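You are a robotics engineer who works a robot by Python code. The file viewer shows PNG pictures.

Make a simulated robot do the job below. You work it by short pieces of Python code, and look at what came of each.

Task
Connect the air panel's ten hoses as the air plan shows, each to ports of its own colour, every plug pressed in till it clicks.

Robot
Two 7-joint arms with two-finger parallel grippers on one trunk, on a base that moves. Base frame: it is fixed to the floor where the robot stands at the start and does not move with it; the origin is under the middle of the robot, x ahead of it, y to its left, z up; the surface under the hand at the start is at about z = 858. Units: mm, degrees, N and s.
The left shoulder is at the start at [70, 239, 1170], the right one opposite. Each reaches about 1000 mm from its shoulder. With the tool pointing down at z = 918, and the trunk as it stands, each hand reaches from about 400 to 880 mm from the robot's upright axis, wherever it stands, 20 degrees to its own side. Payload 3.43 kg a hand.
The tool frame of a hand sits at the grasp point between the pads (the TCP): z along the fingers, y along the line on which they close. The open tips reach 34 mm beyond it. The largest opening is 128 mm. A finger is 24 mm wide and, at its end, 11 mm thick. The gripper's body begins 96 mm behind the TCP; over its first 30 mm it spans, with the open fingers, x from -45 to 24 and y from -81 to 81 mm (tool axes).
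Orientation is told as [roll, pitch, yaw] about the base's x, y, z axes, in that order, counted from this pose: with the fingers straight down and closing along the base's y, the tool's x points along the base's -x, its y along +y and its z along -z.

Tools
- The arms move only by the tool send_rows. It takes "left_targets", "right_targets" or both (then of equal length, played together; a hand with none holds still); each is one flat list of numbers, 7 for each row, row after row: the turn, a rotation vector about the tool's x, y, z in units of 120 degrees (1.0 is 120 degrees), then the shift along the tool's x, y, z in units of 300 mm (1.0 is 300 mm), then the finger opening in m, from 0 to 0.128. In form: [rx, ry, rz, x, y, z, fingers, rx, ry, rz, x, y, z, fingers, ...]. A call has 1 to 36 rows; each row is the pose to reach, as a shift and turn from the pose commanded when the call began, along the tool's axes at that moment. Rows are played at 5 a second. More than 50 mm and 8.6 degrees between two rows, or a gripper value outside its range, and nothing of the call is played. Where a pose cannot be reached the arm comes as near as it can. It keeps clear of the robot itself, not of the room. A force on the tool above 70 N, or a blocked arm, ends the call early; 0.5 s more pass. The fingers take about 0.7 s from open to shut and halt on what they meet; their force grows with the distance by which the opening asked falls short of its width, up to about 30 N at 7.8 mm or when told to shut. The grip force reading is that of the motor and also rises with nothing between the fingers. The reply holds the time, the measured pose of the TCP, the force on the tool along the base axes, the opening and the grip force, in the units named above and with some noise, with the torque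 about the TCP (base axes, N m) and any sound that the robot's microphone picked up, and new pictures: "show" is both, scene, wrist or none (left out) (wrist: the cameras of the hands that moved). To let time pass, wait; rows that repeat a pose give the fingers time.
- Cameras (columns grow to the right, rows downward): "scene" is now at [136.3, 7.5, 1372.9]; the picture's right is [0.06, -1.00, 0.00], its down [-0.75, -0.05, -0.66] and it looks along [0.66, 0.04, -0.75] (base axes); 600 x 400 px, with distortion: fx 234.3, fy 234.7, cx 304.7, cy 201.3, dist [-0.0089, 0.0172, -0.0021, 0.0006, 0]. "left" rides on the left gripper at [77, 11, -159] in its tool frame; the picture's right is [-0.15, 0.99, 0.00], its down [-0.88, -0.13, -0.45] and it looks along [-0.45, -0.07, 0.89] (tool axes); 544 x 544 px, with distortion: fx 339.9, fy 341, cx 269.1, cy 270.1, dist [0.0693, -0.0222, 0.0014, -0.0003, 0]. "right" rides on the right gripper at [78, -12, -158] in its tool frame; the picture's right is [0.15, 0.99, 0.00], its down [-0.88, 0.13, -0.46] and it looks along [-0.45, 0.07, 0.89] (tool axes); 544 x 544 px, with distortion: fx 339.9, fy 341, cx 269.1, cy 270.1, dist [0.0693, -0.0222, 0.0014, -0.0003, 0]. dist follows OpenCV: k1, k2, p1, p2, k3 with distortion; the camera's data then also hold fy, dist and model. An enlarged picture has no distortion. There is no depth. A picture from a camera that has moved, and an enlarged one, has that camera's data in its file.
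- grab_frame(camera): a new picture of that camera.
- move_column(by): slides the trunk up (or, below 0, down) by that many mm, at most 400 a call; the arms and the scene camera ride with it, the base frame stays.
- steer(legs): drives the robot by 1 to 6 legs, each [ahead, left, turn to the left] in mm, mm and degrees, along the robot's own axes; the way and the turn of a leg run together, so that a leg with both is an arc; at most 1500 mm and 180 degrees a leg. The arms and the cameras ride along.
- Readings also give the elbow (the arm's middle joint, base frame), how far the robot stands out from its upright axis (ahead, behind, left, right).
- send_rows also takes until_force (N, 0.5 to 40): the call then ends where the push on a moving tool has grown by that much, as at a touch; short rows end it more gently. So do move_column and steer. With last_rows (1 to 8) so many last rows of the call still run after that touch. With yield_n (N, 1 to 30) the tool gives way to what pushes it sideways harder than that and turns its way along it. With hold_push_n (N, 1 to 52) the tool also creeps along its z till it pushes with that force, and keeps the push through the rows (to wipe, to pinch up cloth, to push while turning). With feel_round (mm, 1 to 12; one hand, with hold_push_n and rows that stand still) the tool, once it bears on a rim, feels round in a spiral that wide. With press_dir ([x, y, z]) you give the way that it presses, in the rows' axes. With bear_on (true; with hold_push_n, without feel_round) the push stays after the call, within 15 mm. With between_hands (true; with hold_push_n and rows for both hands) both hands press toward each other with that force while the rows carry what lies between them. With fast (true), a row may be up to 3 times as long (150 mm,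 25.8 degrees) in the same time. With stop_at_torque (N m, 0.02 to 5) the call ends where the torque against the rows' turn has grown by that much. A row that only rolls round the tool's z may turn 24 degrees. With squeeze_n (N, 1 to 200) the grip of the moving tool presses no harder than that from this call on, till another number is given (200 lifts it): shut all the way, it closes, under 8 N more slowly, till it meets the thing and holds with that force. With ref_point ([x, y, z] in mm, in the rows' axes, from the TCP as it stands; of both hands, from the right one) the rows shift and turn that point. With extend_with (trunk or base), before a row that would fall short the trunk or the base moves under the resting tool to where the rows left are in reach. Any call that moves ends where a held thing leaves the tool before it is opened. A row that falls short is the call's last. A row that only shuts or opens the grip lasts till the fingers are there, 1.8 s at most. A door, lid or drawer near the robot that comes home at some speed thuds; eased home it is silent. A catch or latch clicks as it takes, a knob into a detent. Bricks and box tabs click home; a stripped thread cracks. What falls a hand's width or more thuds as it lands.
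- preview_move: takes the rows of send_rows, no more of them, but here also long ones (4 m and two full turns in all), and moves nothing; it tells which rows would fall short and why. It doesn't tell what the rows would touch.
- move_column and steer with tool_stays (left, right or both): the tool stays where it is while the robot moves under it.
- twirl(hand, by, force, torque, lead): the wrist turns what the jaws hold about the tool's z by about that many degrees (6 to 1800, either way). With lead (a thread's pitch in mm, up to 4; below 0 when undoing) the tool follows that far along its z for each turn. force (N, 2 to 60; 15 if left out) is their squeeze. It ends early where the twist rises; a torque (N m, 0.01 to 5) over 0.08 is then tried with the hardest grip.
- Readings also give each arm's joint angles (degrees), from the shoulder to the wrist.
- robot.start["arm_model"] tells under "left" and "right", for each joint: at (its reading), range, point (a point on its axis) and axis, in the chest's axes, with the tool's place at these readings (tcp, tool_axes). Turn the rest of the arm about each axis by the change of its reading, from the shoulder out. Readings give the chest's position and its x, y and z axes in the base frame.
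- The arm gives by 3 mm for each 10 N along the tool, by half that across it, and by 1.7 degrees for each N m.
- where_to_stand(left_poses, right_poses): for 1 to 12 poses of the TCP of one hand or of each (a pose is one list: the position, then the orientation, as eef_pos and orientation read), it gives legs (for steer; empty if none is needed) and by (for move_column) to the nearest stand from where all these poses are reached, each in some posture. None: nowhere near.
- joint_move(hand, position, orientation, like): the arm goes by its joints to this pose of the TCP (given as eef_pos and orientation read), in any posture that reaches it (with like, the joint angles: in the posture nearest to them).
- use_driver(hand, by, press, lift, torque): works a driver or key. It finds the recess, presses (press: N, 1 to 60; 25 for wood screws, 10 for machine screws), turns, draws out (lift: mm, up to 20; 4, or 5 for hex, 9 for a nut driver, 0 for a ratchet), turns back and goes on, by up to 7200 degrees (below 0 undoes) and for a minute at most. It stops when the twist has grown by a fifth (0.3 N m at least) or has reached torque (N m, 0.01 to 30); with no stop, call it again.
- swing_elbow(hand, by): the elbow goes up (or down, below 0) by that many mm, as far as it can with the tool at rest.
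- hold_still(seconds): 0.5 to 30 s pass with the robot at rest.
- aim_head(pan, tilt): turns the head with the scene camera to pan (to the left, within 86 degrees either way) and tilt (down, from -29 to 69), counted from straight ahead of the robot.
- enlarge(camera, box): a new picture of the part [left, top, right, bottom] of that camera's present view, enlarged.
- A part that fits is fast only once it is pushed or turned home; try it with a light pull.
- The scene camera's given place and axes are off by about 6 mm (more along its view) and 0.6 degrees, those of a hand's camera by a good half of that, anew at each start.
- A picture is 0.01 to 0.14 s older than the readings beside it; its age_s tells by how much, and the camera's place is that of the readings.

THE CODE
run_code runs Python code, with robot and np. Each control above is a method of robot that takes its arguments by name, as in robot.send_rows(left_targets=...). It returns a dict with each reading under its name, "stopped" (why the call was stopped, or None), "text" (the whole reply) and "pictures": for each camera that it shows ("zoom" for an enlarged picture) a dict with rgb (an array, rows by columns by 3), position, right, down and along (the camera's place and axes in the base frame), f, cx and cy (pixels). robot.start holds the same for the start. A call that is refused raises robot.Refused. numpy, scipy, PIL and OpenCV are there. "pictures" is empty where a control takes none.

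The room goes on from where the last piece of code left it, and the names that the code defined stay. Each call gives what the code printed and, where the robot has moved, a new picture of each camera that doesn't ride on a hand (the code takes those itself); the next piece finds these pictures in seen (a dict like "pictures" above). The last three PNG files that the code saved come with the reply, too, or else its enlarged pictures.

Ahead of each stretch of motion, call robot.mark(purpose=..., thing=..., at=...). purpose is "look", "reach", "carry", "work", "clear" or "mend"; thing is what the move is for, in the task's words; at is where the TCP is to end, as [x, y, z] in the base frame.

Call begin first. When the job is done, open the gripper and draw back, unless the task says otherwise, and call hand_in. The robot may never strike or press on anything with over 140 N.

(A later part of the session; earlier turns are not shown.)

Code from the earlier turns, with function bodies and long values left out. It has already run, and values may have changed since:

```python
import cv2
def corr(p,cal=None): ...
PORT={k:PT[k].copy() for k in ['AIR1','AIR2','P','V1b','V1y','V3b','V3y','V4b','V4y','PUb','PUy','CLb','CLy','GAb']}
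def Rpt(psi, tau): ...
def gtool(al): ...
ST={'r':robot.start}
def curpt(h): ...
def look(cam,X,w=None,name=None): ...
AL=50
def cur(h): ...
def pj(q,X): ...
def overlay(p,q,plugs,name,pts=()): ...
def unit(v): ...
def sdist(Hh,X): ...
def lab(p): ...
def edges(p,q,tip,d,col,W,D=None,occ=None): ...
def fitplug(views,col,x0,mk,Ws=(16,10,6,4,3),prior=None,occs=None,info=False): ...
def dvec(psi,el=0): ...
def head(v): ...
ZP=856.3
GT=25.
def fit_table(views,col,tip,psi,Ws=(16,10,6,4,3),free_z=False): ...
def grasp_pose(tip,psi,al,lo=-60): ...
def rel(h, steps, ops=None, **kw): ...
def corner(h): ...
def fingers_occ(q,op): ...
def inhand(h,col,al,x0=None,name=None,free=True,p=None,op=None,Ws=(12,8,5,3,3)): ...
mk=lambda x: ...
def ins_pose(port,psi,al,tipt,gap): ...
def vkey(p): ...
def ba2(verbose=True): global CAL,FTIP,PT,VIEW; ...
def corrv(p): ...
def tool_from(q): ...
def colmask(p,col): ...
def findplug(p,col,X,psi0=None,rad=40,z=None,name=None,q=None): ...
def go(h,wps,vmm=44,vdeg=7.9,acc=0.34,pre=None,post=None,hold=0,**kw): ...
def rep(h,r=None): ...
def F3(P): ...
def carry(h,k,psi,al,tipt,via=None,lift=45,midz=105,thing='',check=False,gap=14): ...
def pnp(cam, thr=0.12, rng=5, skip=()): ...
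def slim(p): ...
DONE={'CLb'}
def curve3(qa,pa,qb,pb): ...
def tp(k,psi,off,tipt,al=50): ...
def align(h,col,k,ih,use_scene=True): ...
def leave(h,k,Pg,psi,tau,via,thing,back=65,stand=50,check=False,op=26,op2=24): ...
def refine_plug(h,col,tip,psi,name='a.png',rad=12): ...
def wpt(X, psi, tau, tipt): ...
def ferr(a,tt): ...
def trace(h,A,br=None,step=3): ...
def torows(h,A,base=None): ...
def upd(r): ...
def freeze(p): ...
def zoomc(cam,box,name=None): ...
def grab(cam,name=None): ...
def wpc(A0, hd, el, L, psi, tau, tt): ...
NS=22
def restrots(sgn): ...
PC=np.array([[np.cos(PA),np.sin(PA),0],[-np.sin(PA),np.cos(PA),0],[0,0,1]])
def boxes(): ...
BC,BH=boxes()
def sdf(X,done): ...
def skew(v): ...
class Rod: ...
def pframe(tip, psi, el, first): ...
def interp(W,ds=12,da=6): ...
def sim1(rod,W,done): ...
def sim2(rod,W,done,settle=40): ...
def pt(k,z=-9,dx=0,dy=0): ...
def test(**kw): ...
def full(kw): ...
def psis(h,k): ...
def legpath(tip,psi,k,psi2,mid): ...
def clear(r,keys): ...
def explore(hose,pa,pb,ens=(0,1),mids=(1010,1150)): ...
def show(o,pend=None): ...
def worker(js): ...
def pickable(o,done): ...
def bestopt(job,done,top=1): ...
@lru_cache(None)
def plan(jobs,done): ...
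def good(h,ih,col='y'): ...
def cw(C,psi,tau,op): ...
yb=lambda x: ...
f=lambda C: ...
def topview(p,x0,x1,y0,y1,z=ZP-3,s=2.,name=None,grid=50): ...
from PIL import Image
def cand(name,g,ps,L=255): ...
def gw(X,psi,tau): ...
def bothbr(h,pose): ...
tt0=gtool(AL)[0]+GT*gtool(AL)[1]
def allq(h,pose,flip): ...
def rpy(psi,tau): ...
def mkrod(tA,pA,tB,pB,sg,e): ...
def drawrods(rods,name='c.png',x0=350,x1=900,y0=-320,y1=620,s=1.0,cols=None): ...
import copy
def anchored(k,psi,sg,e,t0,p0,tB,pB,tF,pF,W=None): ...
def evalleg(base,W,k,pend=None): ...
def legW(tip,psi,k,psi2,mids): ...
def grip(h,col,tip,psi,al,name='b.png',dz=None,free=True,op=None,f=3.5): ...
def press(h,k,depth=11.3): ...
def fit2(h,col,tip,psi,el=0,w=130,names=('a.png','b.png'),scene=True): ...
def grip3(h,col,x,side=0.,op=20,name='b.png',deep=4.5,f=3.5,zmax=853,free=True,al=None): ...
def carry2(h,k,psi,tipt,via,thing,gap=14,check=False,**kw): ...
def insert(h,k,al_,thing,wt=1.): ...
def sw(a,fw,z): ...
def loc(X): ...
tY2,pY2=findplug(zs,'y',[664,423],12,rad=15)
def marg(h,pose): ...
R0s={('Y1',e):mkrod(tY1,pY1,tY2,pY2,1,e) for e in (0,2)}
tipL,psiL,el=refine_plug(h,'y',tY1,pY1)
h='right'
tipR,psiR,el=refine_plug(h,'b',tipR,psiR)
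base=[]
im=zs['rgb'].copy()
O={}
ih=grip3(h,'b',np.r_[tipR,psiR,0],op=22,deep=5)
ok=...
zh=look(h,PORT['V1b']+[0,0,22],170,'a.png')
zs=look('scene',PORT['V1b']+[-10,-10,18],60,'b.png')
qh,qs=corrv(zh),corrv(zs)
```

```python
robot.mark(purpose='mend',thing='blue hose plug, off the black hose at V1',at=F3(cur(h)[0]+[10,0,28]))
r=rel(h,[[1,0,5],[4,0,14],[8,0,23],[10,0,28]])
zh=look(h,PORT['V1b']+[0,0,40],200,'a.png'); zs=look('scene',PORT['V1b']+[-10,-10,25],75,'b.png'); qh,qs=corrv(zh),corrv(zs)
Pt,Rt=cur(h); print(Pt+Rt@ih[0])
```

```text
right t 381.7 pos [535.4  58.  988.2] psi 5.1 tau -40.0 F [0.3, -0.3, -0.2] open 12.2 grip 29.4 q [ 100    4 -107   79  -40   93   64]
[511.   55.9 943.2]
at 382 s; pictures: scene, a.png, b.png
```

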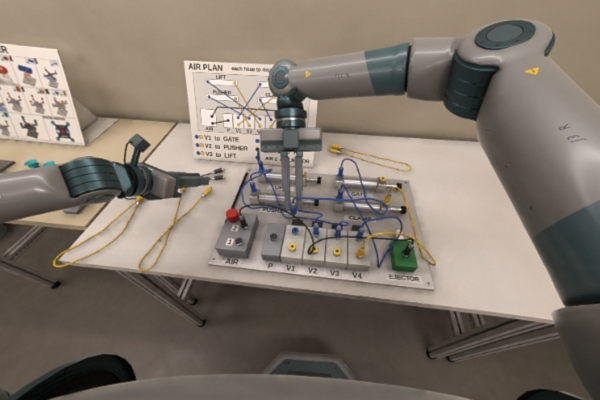

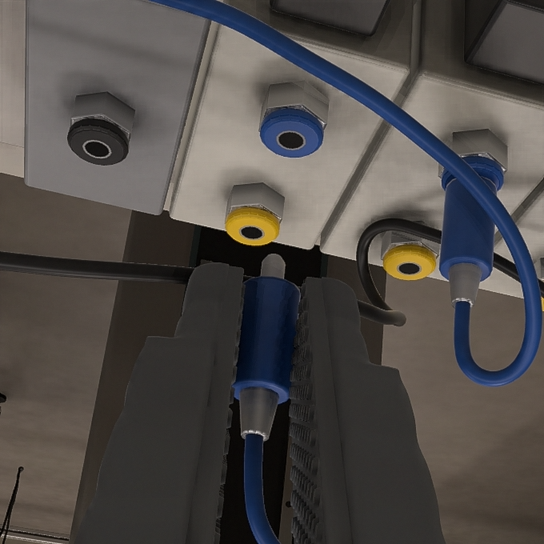

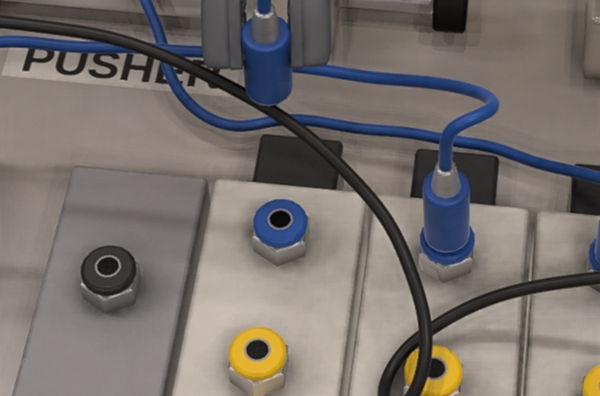

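```python
tt=ih[0]; V=PORT['V1b']
wp=[wpt([514,56,962],5,-40,tt),wpt([503,56,972],5,-40,tt),wpt([485,55,962],5,-40,tt),wpt([481,54,935],5,-40,tt),wpt([488,53.5,921],5,-40,tt),wpt(V+[0,-1,14],5,-40,tt)]
robot.mark(purpose='mend',thing='blue hose plug, in front of the black hose to V1',at=F3(wp[-1][0]))
r=go(h,wp,vmm=14,hold=1)
off=align(h,'b','V1b',ih); look('scene',PORT['V1b']+[-10,-10,25],75,'c.png');
```

```text
right t 384.3 pos [523.1  53.1 960.8] psi 5.2 tau -40.0 F [0.2, -0.1, 0.0] open 12.2 grip 30.2 q [  98    4 -108   82  -42   91   64]
   err [-1.3 -1.9  0.9]
  pnp right 3 ['AIR1', 'P', 'V1b'] [-0.97  0.11 -1.45  0.   -0.04 -0.01] worst 1.4
  pnp scene 6  [ 0.03  0.07  0.08 -0.    0.   -0.  ] worst 0.3
  fit n [[9, 10, 9], [0, 50, 3]] inl 0.95
  offset: model [ 0.76 -1.51 16.27] [1.31 0.17]  fit [ 0.76 -1.53 15.99] [2.21 0.36] along view -0.15
at 384 s; pictures: scene, a.png, b.png, c.png
```

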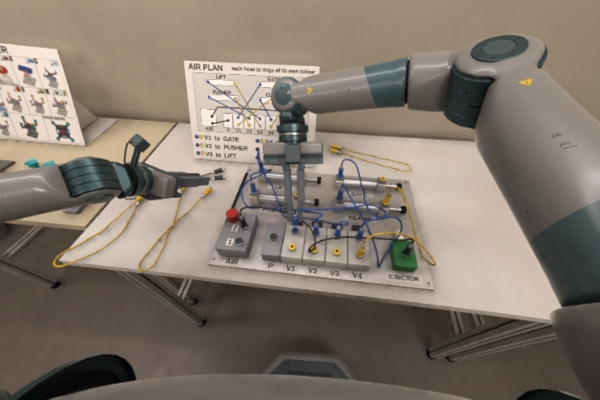

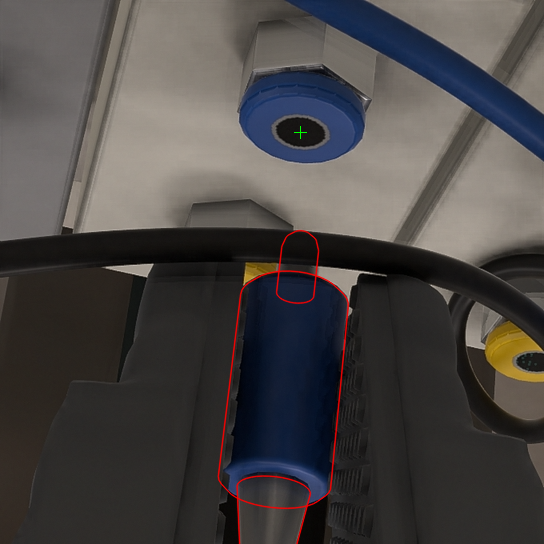

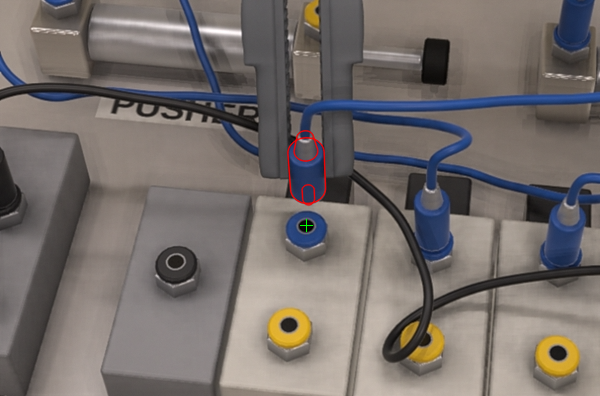

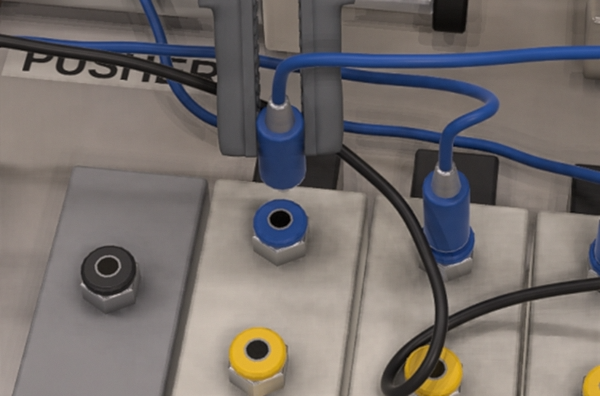

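```python
ok=insert(h,'V1b',off,'blue hose plug into V1',wt=0.8); print(ok,DONE)
look('scene',PORT['V1b']+[-10,-10,15],75,'b.png');
```

```text
right t 386.2 pos [525.   55.5 941.7] psi 5.3 tau -42.2 F [0.1, -3.1, 6.2] open 12.2 grip 30.0 q [  95    3 -108   79  -42   92   63]
   depth 2.1
right t 387.8 pos [523.6  56.8 935. ] psi 5.3 tau -42.7 F [1.2, -1.2, 19.8] open 12.2 grip 30.0 q [  95    3 -108   78  -43   92   62]
   ['heard: snap']
right t 388.7 pos [523.7  54.4 935.8] psi 5.2 tau -42.0 F [1.6, 0.2, -2.8] open 12.2 grip 30.2 q [  95    3 -108   79  -43   91   63]
True {'V1b', 'V3b', 'AIR2', 'EJ', 'PUb', 'CLy', 'GAb', 'V4y', 'LIb', 'CLb', 'V4b', 'V2b'}
at 389 s; pictures: scene, c.png, b.png
```

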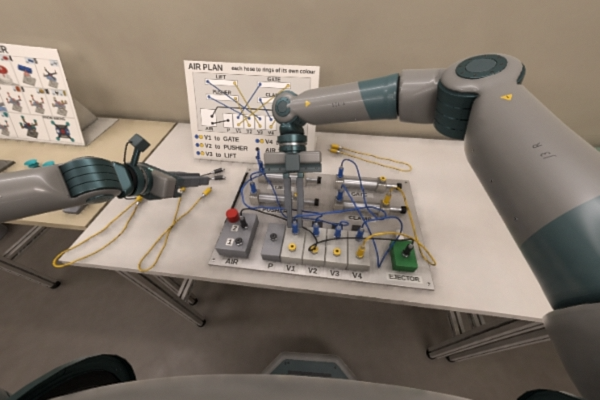

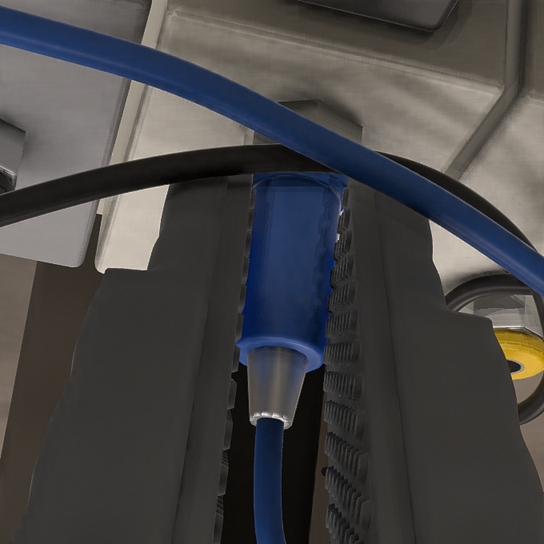

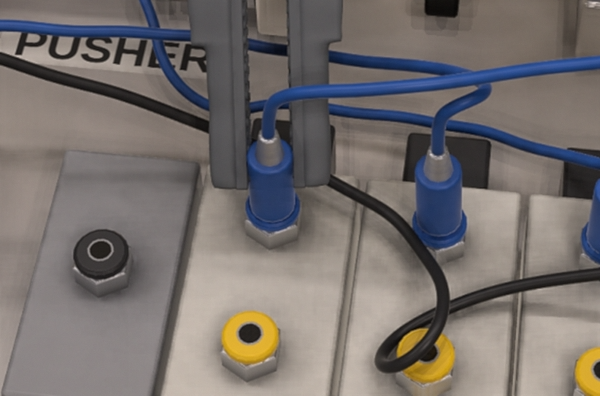

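```python
zs=look('scene',[890,-60,ZP],50)
tD1,pD1=findplug(zs,'y',[878,-54],77,rad=10,name='c.png'); tD2,pD2=findplug(zs,'y',[904,-60],72,rad=10)
Pg,psi,tau=grasp_pose(tD1,pD1,AL,lo=-100)
print(marg('right',(Pg,psi,tau)))
wp=leave(h,'V1b',Pg,psi,tau,[(np.array([680,0,1085.]),35,-5),(Pg+[-25,0,125],68,38)],'yellow hose plug for GATE',stand=45,op2=20)
tipR,psiR,el=refine_plug(h,'y',tD1,pD1,rad=10)
zoomc('scene',[200,130,450,296],'b.png'); zoomc('scene',[260,200,360,267],'c.png');
```

```text
fit n [[27, 71, 8]] inl 0.94
  plug tip [881.4 -30.8 856.3] psi 72.9 score 320
  fit n [[26, 71, 16]] inl 0.97
  plug tip [908.4 -37.4 856.3] psi 72.0 score 318
38
19 rows: every row is in reach
right t 398.2 pos [871.4 -70.5 926.3] psi 72.7 tau 50.1 F [-0.1, -0.1, -0.3] open 19.9 grip 0.0 q [ 77  27 -79  61 -65  52 -53]
   err [ 2.8  1.8 -0.1]
  fit n [[18, 73, 15]] inl 1.00
  plug tip [882.8 -30.6 856.3] psi 72.9 score 365
  refined [882.9 -30.3  72.9] z 855.7 free fit z 855.7 el -0.0
at 398 s; pictures: scene, a.png, b.png, c.png
```

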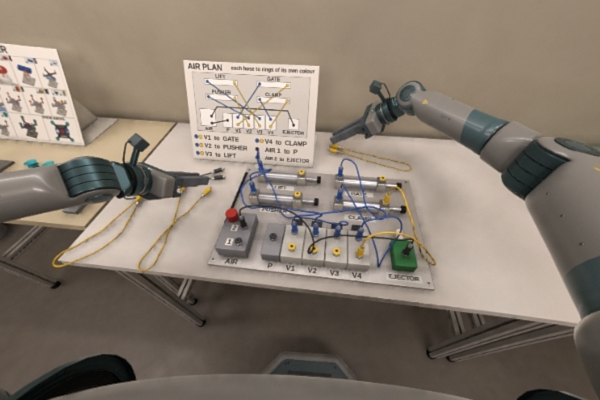

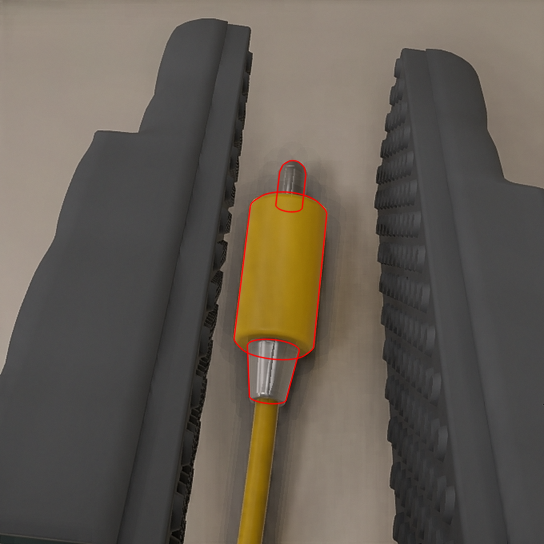

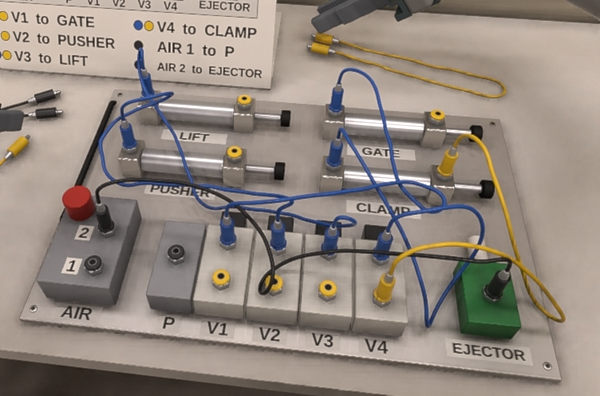

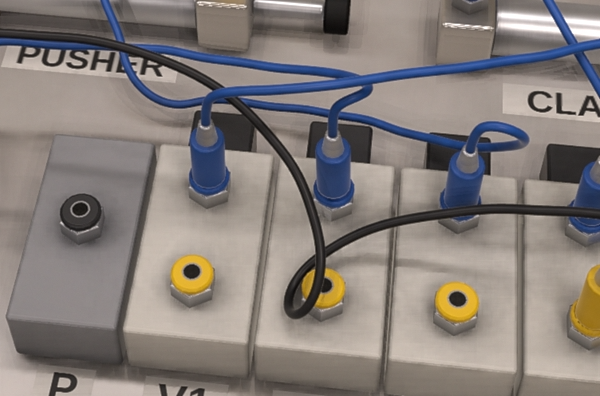

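```python
def obst(done):
    pts=[];nm=[]
    for k in PORT:
        for z,r in ([(0,9)] if k not in done else [(0,9),(14,7),(27,7),(36,3)]):
            for a in range(0,360,45): pts.append(PORT[k]+[0,0,z]+r*dvec(a)); nm.append(k)
    for a in range(0,360,30): pts.append(np.array([529,213,917])+15*dvec(a)); nm.append('knob')
    for b in range(1,len(BC)):
        for u in np.linspace(-1,1,7):
            for v in np.linspace(-1,1,7): pts.append(BC[b]+(np.array([u,v,1])*BH[b])@PC); nm.append('box%d'%b)
    return np.array(pts),nm
def handclear(pose,done,op=24,skip=()):
    pts,nm=obst(done); R=Rpt(pose[1],pose[2]); T=(pts-pose[0])@R; out=[]
    B=[((-45,24),(-81,81),(-126,-96)),((-50,40),(-60,60),(-230,-126)),((55,105),(-30,30),(-185,-145))]
    for s in (-1,1): B+=[((-12,12),tuple(sorted((s*op/2,s*(op/2+11)))),(9,34)),((-14,14),tuple(sorted((s*op/2,s*(op/2+18)))),(-96,9))]
    d=np.full(len(T),1e9)
    for b in B:
        b=np.array(b,float); Q=np.abs(T-b.mean(1))-(b[:,1]-b[:,0])/2; d=np.minimum(d,np.linalg.norm(np.maximum(Q,0),axis=1)+np.minimum(Q.max(1),0))
    d[[n in skip for n in nm]]=1e9; i=d.argmin(); return round(d[i]),nm[i]
tY1,pY1=tipL,psiL
L1={}
for k,pss in (('PUy',(-15,10,35)),('LIy',(30,50))):
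    for ps in pss:
        for mid in (1030,1110):
            rs=[]
            for e in (0,2):
                r=copy.deepcopy(R0s['Y1',e]); sim1(r,legpath(tY1,pY1,k,ps,mid)+[pt(k)+[ps,-90]],DONE|{k}); rs.append(r)
            L1[k,ps,mid]=rs; fr=[(r.x[-1]+9*r.R[-1][:,0],head(r.R[-1][:,0])) for r in rs]
            print(k,ps,mid,[(np.round(a).astype(int).tolist(),round(b),handclear(grasp_pose(np.r_[a[:2],ZP],b,AL),DONE|{k})) for a,b in fr],[np.round(r.x[NS//2]).astype(int).tolist() for r in rs])
for k in ('V1y','V2y','V3y','P','AIR1','PUy','LIy','GAy'):
    print(k,[(ps,)+handclear(ins_pose(PORT[k],ps,AL,tt0,-9),DONE,skip=(k,)) for ps in (-70,-45,-20,0,20,45,70,90,180)])
```

```text
PUy -15 1030 [([679, 419, 852], 65, (30, 'PUb')), ([685, 433, 854], 62, (37, 'PUb'))] [[496, 245, 901], [495, 238, 889]]
PUy -15 1110 [([674, 387, 851], 55, (16, 'PUb')), ([681, 406, 854], 58, (21, 'PUb'))] [[474, 229, 928], [484, 234, 920]]
PUy 10 1030 [([676, 417, 852], 64, (27, 'PUb')), ([682, 431, 854], 62, (36, 'PUb'))] [[500, 249, 911], [492, 237, 888]]
PUy 10 1110 [([659, 352, 852], 65, (-10, 'PUb')), ([662, 374, 851], 65, (-2, 'PUb'))] [[483, 137, 846], [485, 160, 892]]
PUy 35 1030 [([673, 411, 852], 62, (21, 'PUb')), ([679, 430, 854], 62, (35, 'PUb'))] [[499, 246, 919], [490, 237, 889]]
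PUy 35 1110 [([658, 345, 852], 66, (-8, 'PUb')), ([659, 370, 854], 66, (-4, 'PUb'))] [[480, 139, 847], [498, 136, 848]]
LIy 30 1030 [([676, 388, 852], 76, (13, 'PUb')), ([679, 413, 854], 75, (29, 'PUb'))] [[543, 154, 852], [544, 174, 869]]
LIy 30 1110 [([679, 354, 852], 70, (-8, 'PUb')), ([678, 378, 854], 72, (7, 'PUb'))] [[534, 119, 849], [544, 127, 853]]
LIy 50 1030 [([676, 387, 852], 77, (13, 'PUb')), ([675, 412, 854], 75, (28, 'PUb'))] [[545, 153, 851], [544, 167, 867]]
LIy 50 1110 [([665, 343, 845], 92, (-11, 'PUb')), ([675, 368, 855], 71, (1, 'PUb'))] [[555, 118, 851], [545, 115, 852]]
V1y [(-70, 6, 'V1b'), (-45, -4, 'V1b'), (-20, -2, 'V1b'), (0, 5, 'V1b'), (20, -4, 'V1b'), (45, -3, 'V1b'), (70, 8, 'V1b'), (90, 16, 'V1b'), (180, 13, 'box1')]
V2y [(-70, 6, 'V2b'), (-45, -4, 'V2b'), (-20, -2, 'V2b'), (0, 5, 'V2b'), (20, -4, 'V2b'), (45, -3, 'V2b'), (70, 8, 'V2b'), (90, 13, 'box1'), (180, 13, 'box1')]
V3y [(-70, 0, 'V4y'), (-45, -4, 'V3b'), (-20, -2, 'V3b'), (0, 5, 'V3b'), (20, -4, 'V3b'), (45, -3, 'V3b'), (70, 8, 'V3b'), (90, 15, 'V2b'), (180, 13, 'box1')]
P [(-70, 10, 'V1b'), (-45, 2, 'V1b'), (-20, 4, 'V1b'), (0, 13, 'box2'), (20, 13, 'box2'), (45, 13, 'box2'), (70, 13, 'box2'), (90, 13, 'box2'), (180, 13, 'box2')]
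AIR1 [(-70, 5, 'AIR2'), (-45, -5, 'AIR2'), (-20, -2, 'AIR2'), (0, 5, 'AIR2'), (20, -5, 'AIR2'), (45, -3, 'AIR2'), (70, 7, 'AIR2'), (90, 12, 'box3'), (180, 13, 'box3')]
PUy [(-70, 17, 'box6'), (-45, 16, 'box6'), (-20, 15, 'box6'), (0, 16, 'box6'), (20, 18, 'box6'), (45, 17, 'box6'), (70, 16, 'box6'), (90, 16, 'box6'), (180, 16, 'box6')]
LIy [(-70, 16, 'box7'), (-45, 16, 'box7'), (-20, 15, 'box7'), (0, 16, 'box7'), (20, 18, 'box7'), (45, 17, 'box7'), (70, 16, 'box7'), (90, 16, 'box7'), (180, 16, 'box7')]
GAy [(-70, 16, 'box9'), (-45, 15, 'box9'), (-20, 15, 'box9'), (0, 16, 'box9'), (20, 18, 'box9'), (45, 17, 'box9'), (70, 16, 'box9'), (90, 16, 'box9'), (180, 16, 'box9')]
at 398 s; pictures: none, as the robot has not moved
```

```python
for k,D in (('V3y',DONE),('V3y',DONE|{'V2y'}),('V2y',DONE|{'V3y'}),('V1y',DONE|{'V2y','V3y'}),('P',DONE|{'V1y'}),('AIR1',DONE|{'P'})):
    print(k,[(ps,handclear(ins_pose(PORT[k],ps,AL,tt0,-9),D,op=12.5,skip=(k,))[0],handclear(ins_pose(PORT[k],ps,AL,tt0,-9),D,op=20,skip=(k,))[0]) for ps in (-93,-80,-65,-50,-3,45,60,70,78,86)])
L1={}
for nm,mids in {'lo':[[690,200,1020,20,-45]],'lo2':[[690,230,1005,0,-30],[700,120,1000,30,-65]],'rear':[[745,230,1010,0,-30],[745,120,1000,30,-65]],'rear2':[[760,260,990,-20,-20],[770,130,990,10,-55]]}.items():
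    for ps in (65,):
        rs=[]
        for e in (0,1,2):
            r=copy.deepcopy(R0s['Y1',e]) if e!=1 else mkrod(tY1,pY1,tY2,pY2,1,1); sim1(r,legW(tY1,pY1,'LIy',ps,mids)+[pt('LIy')+[ps,-90]],DONE|{'LIy'}); rs.append(r)
        L1[nm]=rs; fr=[(r.x[-1]+9*r.R[-1][:,0],head(r.R[-1][:,0])) for r in rs]
        print(nm,ps,[(np.round(a).astype(int).tolist(),round(b),handclear(grasp_pose(np.r_[a[:2],ZP],b,AL),DONE|{'LIy'})[0]) for a,b in fr],[np.round(r.x[NS//2]).astype(int).tolist() for r in rs])
drawrods(L1['lo']+L1['lo2'],'a.png'); drawrods(L1['rear']+L1['rear2'],'b.png')
```

```text
V3y [(-93, 5, 8), (-80, 2, 2), (-65, -1, -1), (-50, 2, -2), (-3, 3, 5), (45, 3, -1), (60, 10, 6), (70, 12, 10), (78, 14, 12), (86, 17, 15)]
V3y [(-93, 5, 8), (-80, 2, 2), (-65, -1, -1), (-50, 2, -2), (-3, 3, 5), (45, 3, -1), (60, -1, -1), (70, 2, 2), (78, 3, 3), (86, 5, 8)]
V2y [(-93, 5, 8), (-80, 2, 2), (-65, -1, -1), (-50, 2, -2), (-3, 3, 5), (45, 3, -1), (60, 10, 6), (70, 12, 10), (78, 13, 12), (86, 14, 14)]
V1y [(-93, 5, 8), (-80, 2, 2), (-65, -1, -1), (-50, 2, -2), (-3, 3, 5), (45, 3, -1), (60, 10, 6), (70, 14, 10), (78, 16, 13), (86, 17, 16)]
P [(-93, 1, 1), (-80, 4, 1), (-65, 6, 8), (-50, 3, 3), (-3, 13, 13), (45, 13, 13), (60, 12, 12), (70, 13, 13), (78, 13, 12), (86, 13, 13)]
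AIR1 [(-93, 12, 12), (-80, 11, 11), (-65, 9, 5), (-50, 1, -2), (-3, 2, 5), (45, 2, -1), (60, 9, 5), (70, 12, 9), (78, 12, 11), (86, 12, 12)]
lo 65 [([674, 393, 852], 78, 16), ([662, 342, 853], 73, -7), ([678, 427, 854], 78, 38)] [[552, 155, 848], [530, 95, 853], [555, 178, 862]]
lo2 65 [([679, 381, 852], 74, 9), ([668, 348, 852], 73, -10), ([680, 407, 854], 74, 26)] [[545, 148, 848], [529, 107, 856], [547, 161, 861]]
rear 65 [([687, 361, 852], 69, -1), ([652, 317, 853], 74, -15), ([700, 403, 854], 73, 22)] [[542, 129, 847], [541, 56, 851], [560, 162, 855]]
rear2 65 [([692, 341, 852], 65, -10), ([663, 314, 853], 70, -15), ([707, 385, 854], 68, 16)] [[538, 111, 847], [529, 67, 852], [554, 148, 853]]
at 398 s; pictures: a.png, b.png
```

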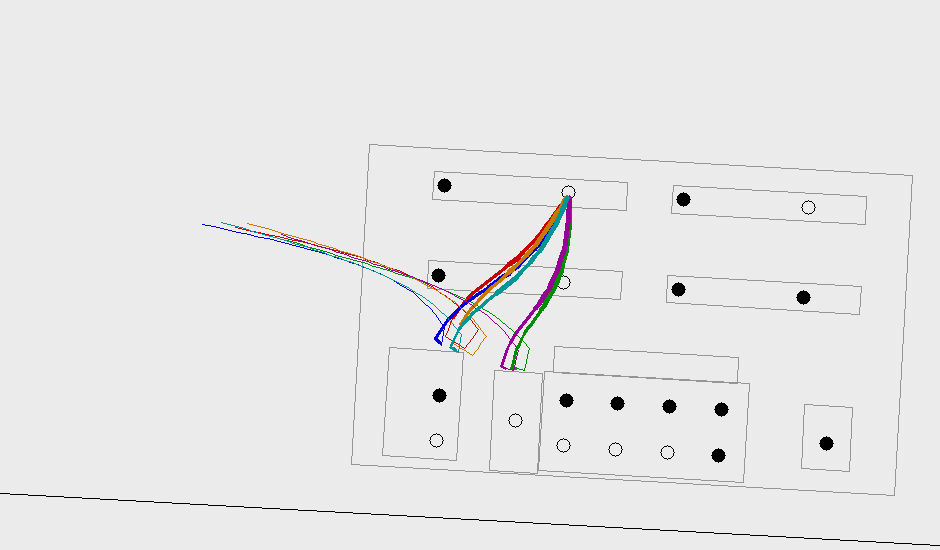

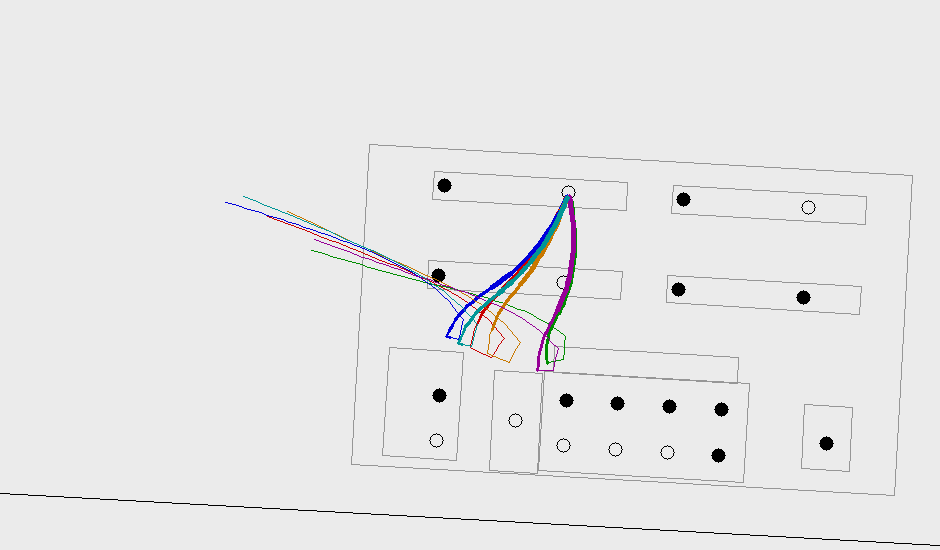

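```python
h='left'
tipL,psiL,el=refine_plug(h,'y',tipL,psiL)
ih=grip3(h,'y',np.r_[tipL,psiL,0],op=23,deep=5)
ok=ih is not None and good(h,ih,'y'); print(ok)
if ok:
    tt=ih[0]; P0,psi0,tau0=curpt(h)
    ok=carry2(h,'LIy',65,tt,[(P0+[0,0,45],psi0,tau0-4),wpt([678,285,985],-5,25,tt),wpt([685,180,1020],25,-5,tt),wpt([703,68,990],57,-31,tt)],'yellow hose plug to LIFT')
    if ok: off=align(h,'y','LIy',ih)
    zoomc('scene',[100,130,370,309],'c.png')
```

```text
fit n [[22, 73, 15]] inl 0.99
  plug tip [673.6 330.9 856.3] psi -22.7 score 369
  refined [673.7 330.8 -22.7] z 855.9 free fit z 855.0 el 0.5
left t 401.0 pos [632.5 347.7 880.6] psi -22.5 tau 50.0 F [0.9, -0.6, 1.4] open 23.7 grip 0.5 q [  67   78  -91  128   31  -36 -125]
   ["stopped in row 5 (left hand): the force on the tool changed by as much as was asked; the commanded pose now lies on the row's line, as far along as the tool got"]
   err [-0.7 -0.   4.7]
corner [649.5 340.7 849.6]
left t 401.6 pos [632.5 347.8 880.6] psi -22.5 tau 50.0 F [-0.1, 0.6, -0.1] open 12.7 grip 30.4 q [  67   78  -91  128   31  -36 -125]
  fit n [[17, 11, 8]] inl 0.97
  in hand: along 0.30 side 0.49 up -0.05 yaw 0.98 pitch -0.96 tip [ 8.82  0.49 49.56]
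False
at 402 s; pictures: scene, a.png, b.png
```

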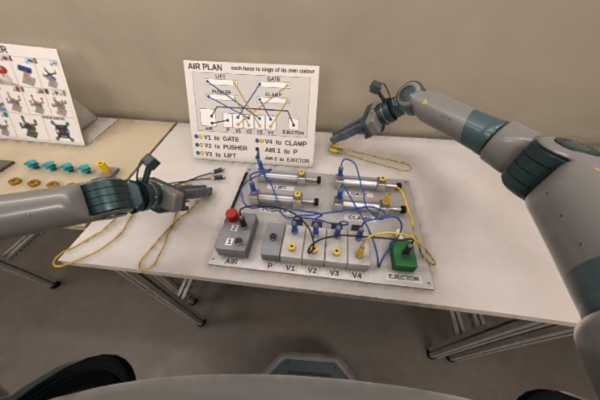

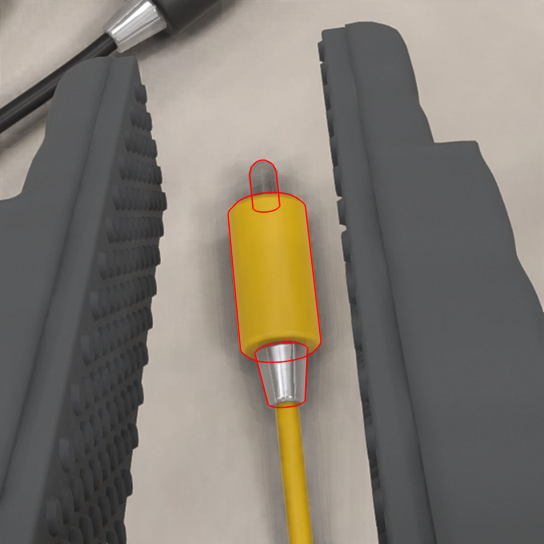

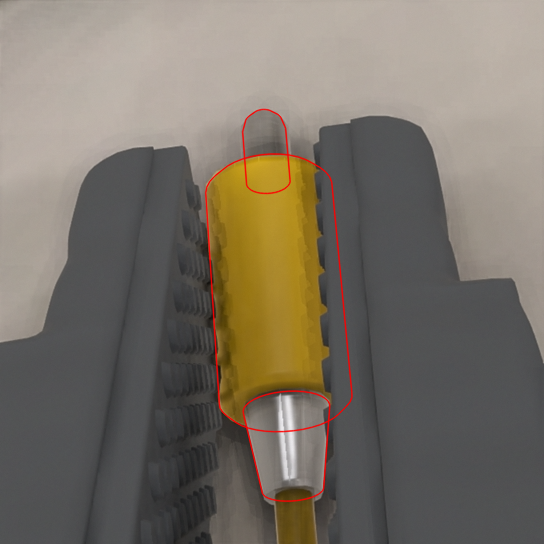

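```python
def good(h,ih,col='y'): return 11.5<ST['r'][h+'_opening']<14 and abs(ih[2][0])<4 and -0.8<ih[2][2]<4 and abs(ih[2][4])<5 and ST['r'][h+'_force'][2]<12
tt=ih[0]; P0,psi0,tau0=curpt(h)
ok=carry2(h,'LIy',65,tt,[(P0+[0,0,45],psi0,tau0-4),wpt([678,285,985],-5,25,tt),wpt([685,180,1020],25,-5,tt),wpt([703,68,990],57,-31,tt)],'yellow hose plug to LIFT')
if ok: off=align(h,'y','LIy',ih)
zoomc('scene',[100,130,370,309],'c.png');
```

```text
20 rows: every row is in reach
left t 407.0 pos [715.8  71.7 960.5] psi 65.0 tau -39.9 F [0.3, 0.1, -0.2] open 12.6 grip 30.0 q [ 80  29 -77  75 117 -82 -72]
   err [-1.5 -2.4  0. ]
  pnp left 4 ['PUy', 'LIy', 'GAy', 'V2y'] [-0.6  -1.03 -1.28  0.02 -0.04 -0.09] worst 1.3
  pnp scene 6  [ 0.04 -0.02  0.11 -0.01  0.    0.  ] worst 0.4
  fit n [[16, 10, 3], [13, 41, 9]] inl 0.96
  offset: model [-0.76  0.32 14.05] [ 0.45 -1.18]  fit [-1.32  1.02 13.66] [0.6  2.72] along view 0.09
at 407 s; pictures: scene, a.png, b.png, c.png
```

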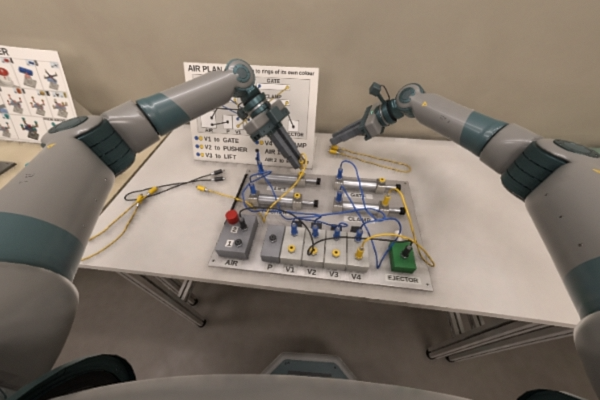

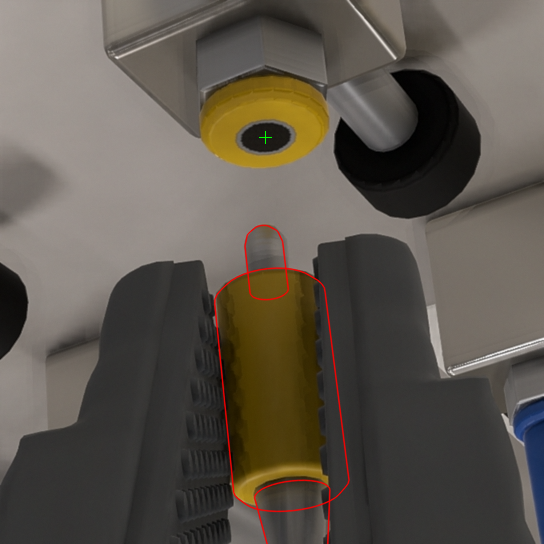

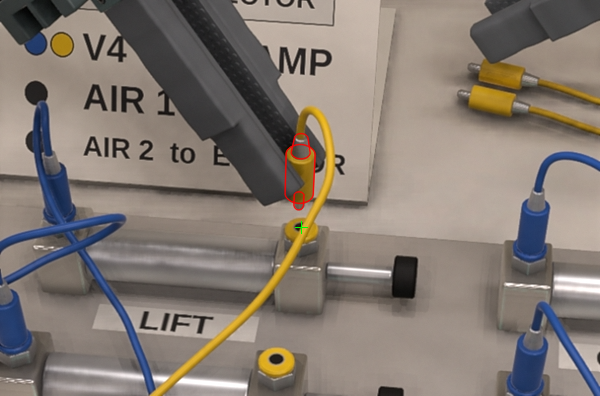

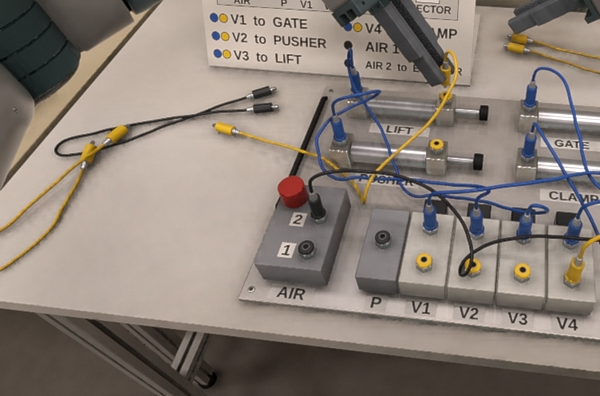

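```python
ok=insert(h,'LIy',off,'yellow hose plug into LIFT',wt=0.7); print(ok,DONE)
zs=look('scene',[665,335,ZP],56); tY2,pY2=findplug(zs,'y',[665,340],70,rad=30,name='a.png')
for al in (50,45,40,35,30): print(al,handclear(grasp_pose(tY2,pY2,al),DONE),marg(h,grasp_pose(tY2,pY2,al)))
zoomc('scene',[200,160,320,240],'b.png');
```

```text
left t 409.0 pos [720.2  75.2 942.6] psi 64.9 tau -42.1 F [-0.5, 1.3, 4.9] open 12.6 grip 30.2 q [ 77  29 -76  73 117 -81 -75]
   depth 3.3
left t 410.7 pos [718.6  75.7 935.7] psi 65.0 tau -42.3 F [0.1, 2.1, 12.5] open 12.6 grip 29.4 q [ 76  29 -76  73 117 -81 -76]
   ['heard: snap']
left t 411.6 pos [719.6  75.5 936.2] psi 65.0 tau -42.0 F [0.6, 1.7, 4.4] open 12.6 grip 30.2 q [ 77  29 -76  73 117 -81 -75]
left t 412.3 pos [719.2  74.6 936.7] psi 64.9 tau -41.7 F [-0.5, 0.6, -1.0] open 12.6 grip 30.0 q [ 77  29 -76  73 117 -81 -75]
True {'V1b', 'V3b', 'AIR2', 'EJ', 'PUb', 'CLy', 'GAb', 'V4y', 'LIb', 'CLb', 'V4b', 'V2b', 'LIy'}
  fit n [[17, 72, 11]] inl 0.99
  plug tip [675.7 383.2 856.3] psi 73.8 score 360
50 (10, 'PUb') 16
45 (26, 'LIb') 18
40 (37, 'LIb') 21
35 (50, 'LIb') 24
30 (63, 'LIb') 26
at 412 s; pictures: scene, c.png, a.png, b.png
```

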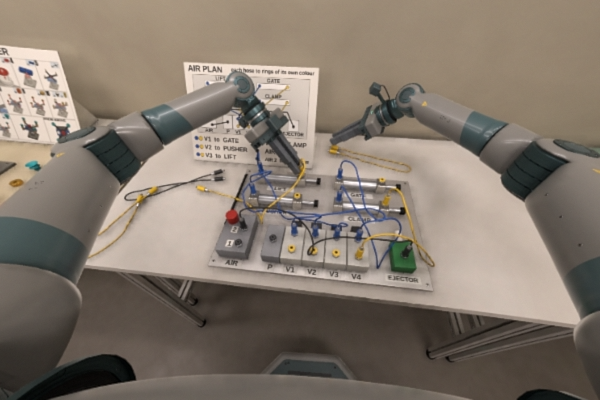

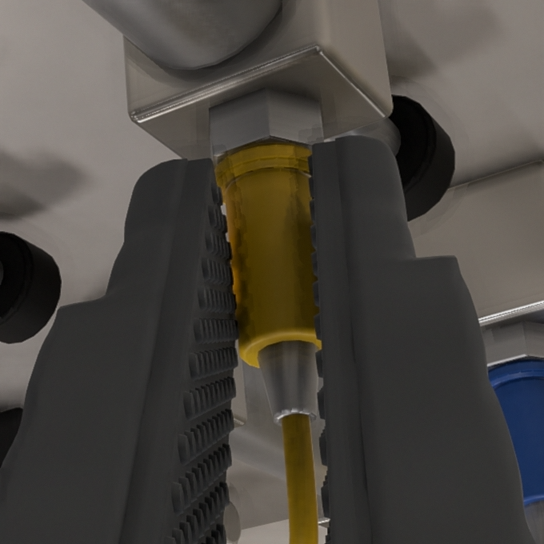

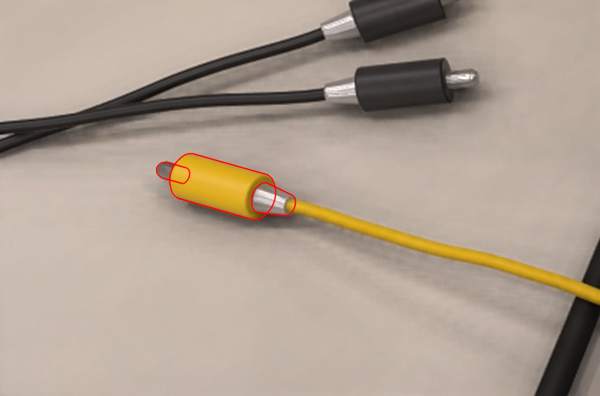

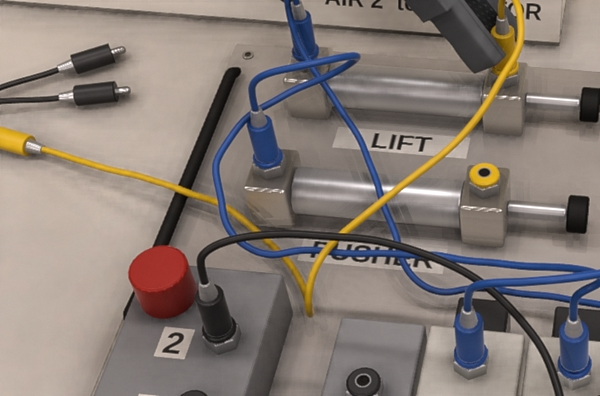

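```python
r=rel(h,[[0,0,.5],[0,0,.9],[0,0,.9]])
for al in (47,44,41):
    t=gtool(al)[0]+(GT+1)*gtool(al)[1]
    print(al,'pick',handclear(grasp_pose(tY2,pY2,al),DONE),[(ps,handclear(ins_pose(PORT['V3y'],ps,al,t,-9),DONE,op=20,skip=('V3y',)),marg(h,ins_pose(PORT['V3y'],ps,al,t,-9))) for ps in (-3,65,75,86)])
    P,ps,ta=ins_pose(PORT['V3y'],75,al,t,-9); print('   cam',P+Rpt(ps,ta)@[77,11,-159],'body edge',P+Rpt(ps,ta)@[24,0,-96])
base=[]
for e in (0,1,2):
    r=copy.deepcopy(L1['lo'][e]); ft=r.x[-1]+9*r.R[-1][:,0]; fp=head(r.R[-1][:,0])
    sim2(r,[[ft[0],ft[1],ZP,fp,0],[*tY2,pY2,0]],DONE,settle=20); base.append(r)
O={}
for nm,mids in {'lo':[[600,370,930,80,-15],[500,180,1060,80,-55]],'hi':[[600,370,930,80,-15],[540,200,1190,80,-50],[455,-20,1060,76,-80]],'rear':[[620,370,930,80,-15],[620,160,1190,80,-50],[500,-40,1080,76,-80]]}.items():
    for ps in (-3,75):
        print(nm,ps,end=' '); O[nm,ps]=evalleg(base,legW(tY2,pY2,'V3y',ps,mids),'V3y')
drawrods(O['lo',75]+O['hi',75],'a.png'); drawrods(O['rear',75]+O['rear',-3],'b.png'); drawrods(O['lo',-3]+O['hi',-3],'c.png')
```

```text
left t 413.0 pos [718.2  75.7 936. ] psi 64.8 tau -41.5 F [-0.5, 1.0, -4.5] open 12.6 grip 30.3 q [ 77  29 -76  73 116 -81 -75]
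47 pick (20, 'PUb') [(-3, (5, 'V3b'), 28), (65, (8, 'V3b'), 19), (75, (9, 'V2b'), 13), (86, (14, 'V2b'), 7)]
   cam [507.8 134.3 998.3] body edge [476.   58.2 988.4]
44 pick (28, 'LIb') [(-3, (4, 'V3b'), 26), (65, (8, 'V2b'), 20), (75, (7, 'V2b'), 14), (86, (13, 'V2b'), 7)]
   cam [508.8 138.1 987.9] body edge [476.9  61.6 982.3]
41 pick (35, 'LIb') [(-3, (3, 'V3b'), 24), (65, (5, 'V2b'), 20), (75, (5, 'V2b'), 14), (86, (11, 'V2b'), 7)]
   cam [509.7 141.4 977.3] body edge [477.7  64.7 976. ]
lo -3 own 99 [(52, 'V2y'), (55, 'GAy'), (77, 'PUy'), (104, 'V1y')] top [982, 1035, 977] hp [[640, -158, 931], [638, -144, 1014], [639, -157, 920]]
lo 75 own 99 [(52, 'V2y'), (68, 'GAy'), (75, 'PUy'), (104, 'V1y')] top [979, 990, 976] hp [[637, -138, 912], [641, -138, 973], [638, -136, 908]]
hi -3 own 99 [(52, 'V2y'), (55, 'GAy'), (75, 'PUy'), (104, 'V1y')] top [982, 1027, 977] hp [[640, -158, 931], [639, -139, 1010], [639, -157, 920]]
hi 75 own 99 [(52, 'V2y'), (69, 'GAy'), (74, 'PUy'), (104, 'V1y')] top [979, 986, 975] hp [[637, -138, 912], [641, -137, 973], [638, -134, 909]]
rear -3 own 99 [(52, 'V2y'), (55, 'GAy'), (74, 'PUy'), (104, 'V1y')] top [982, 1007, 977] hp [[640, -158, 931], [641, -136, 998], [639, -157, 920]]
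rear 75 own 99 [(52, 'V2y'), (69, 'GAy'), (72, 'PUy'), (104, 'V1y')] top [979, 984, 975] hp [[637, -138, 912], [639, -136, 953], [638, -134, 909]]
at 413 s; pictures: scene, a.png, b.png, c.png
```

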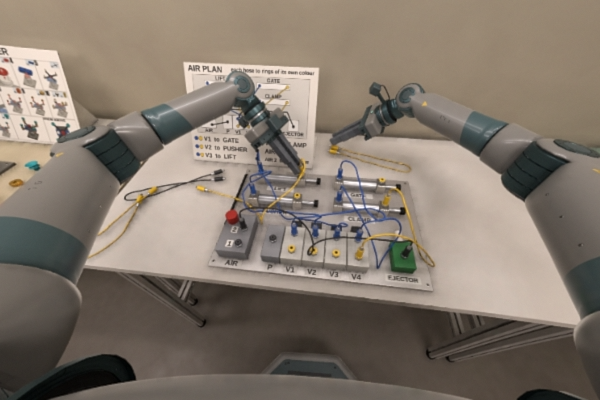

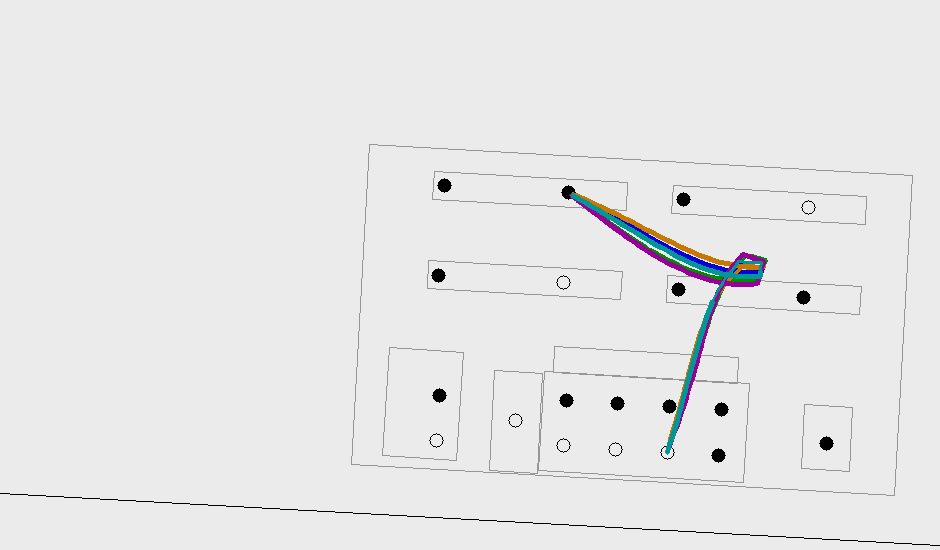

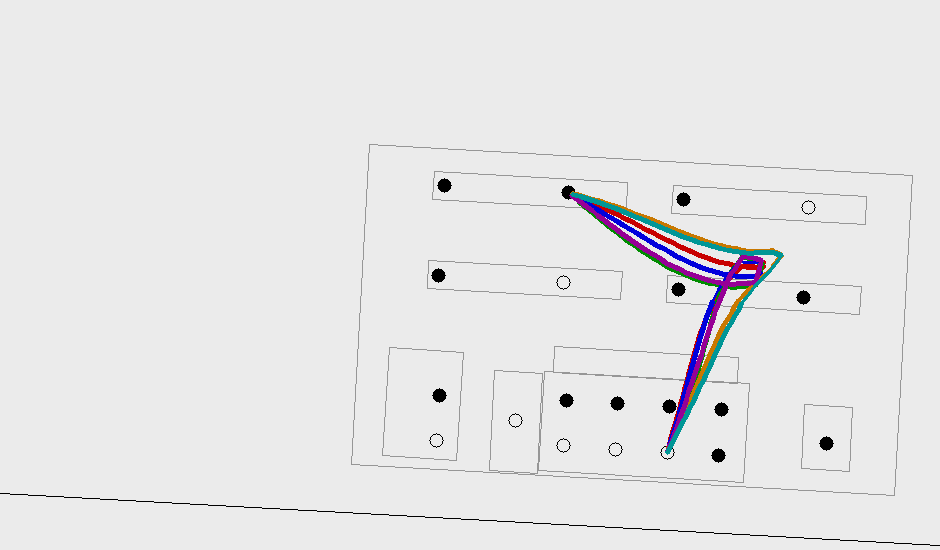

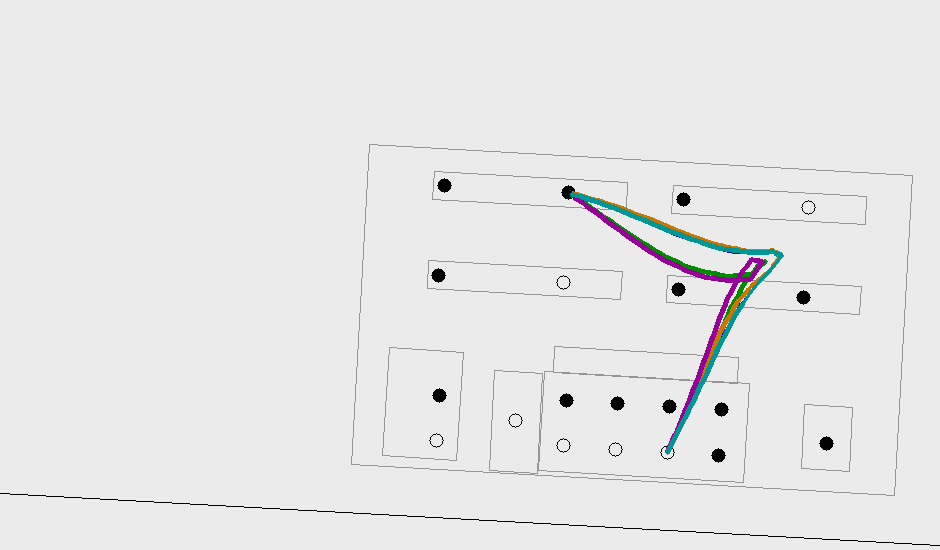

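```python
AL=45
Pg,psi,tau=grasp_pose(tY2,pY2,AL,lo=-100)
wp=leave(h,'LIy',Pg,psi,tau,[(np.array([715,215,1080.]),68,-8),(Pg+[5,0,130],73,33)],'yellow hose second plug',stand=50)
x=fit2(h,'y',tY2,pY2,0,scene=True)
zoomc('scene',[130,130,330,263],'c.png');
```

```text
16 rows: every row is in reach
left t 418.1 pos [663.1 342.9 935.7] psi 73.7 tau 44.5 F [0.0, 0.5, -0.1] open 24.7 grip 0.1 q [ 102   36 -119  111   67 -104  -32]
   err [-1.3 -1.4  2.9]
  fit n [[22, 73, 14], [17, 72, 9]] inl 0.86
  fit2 [677.3 385.3 854.8  73.9   0.1] centre z 854.8
at 418 s; pictures: scene, a.png, b.png, c.png
```

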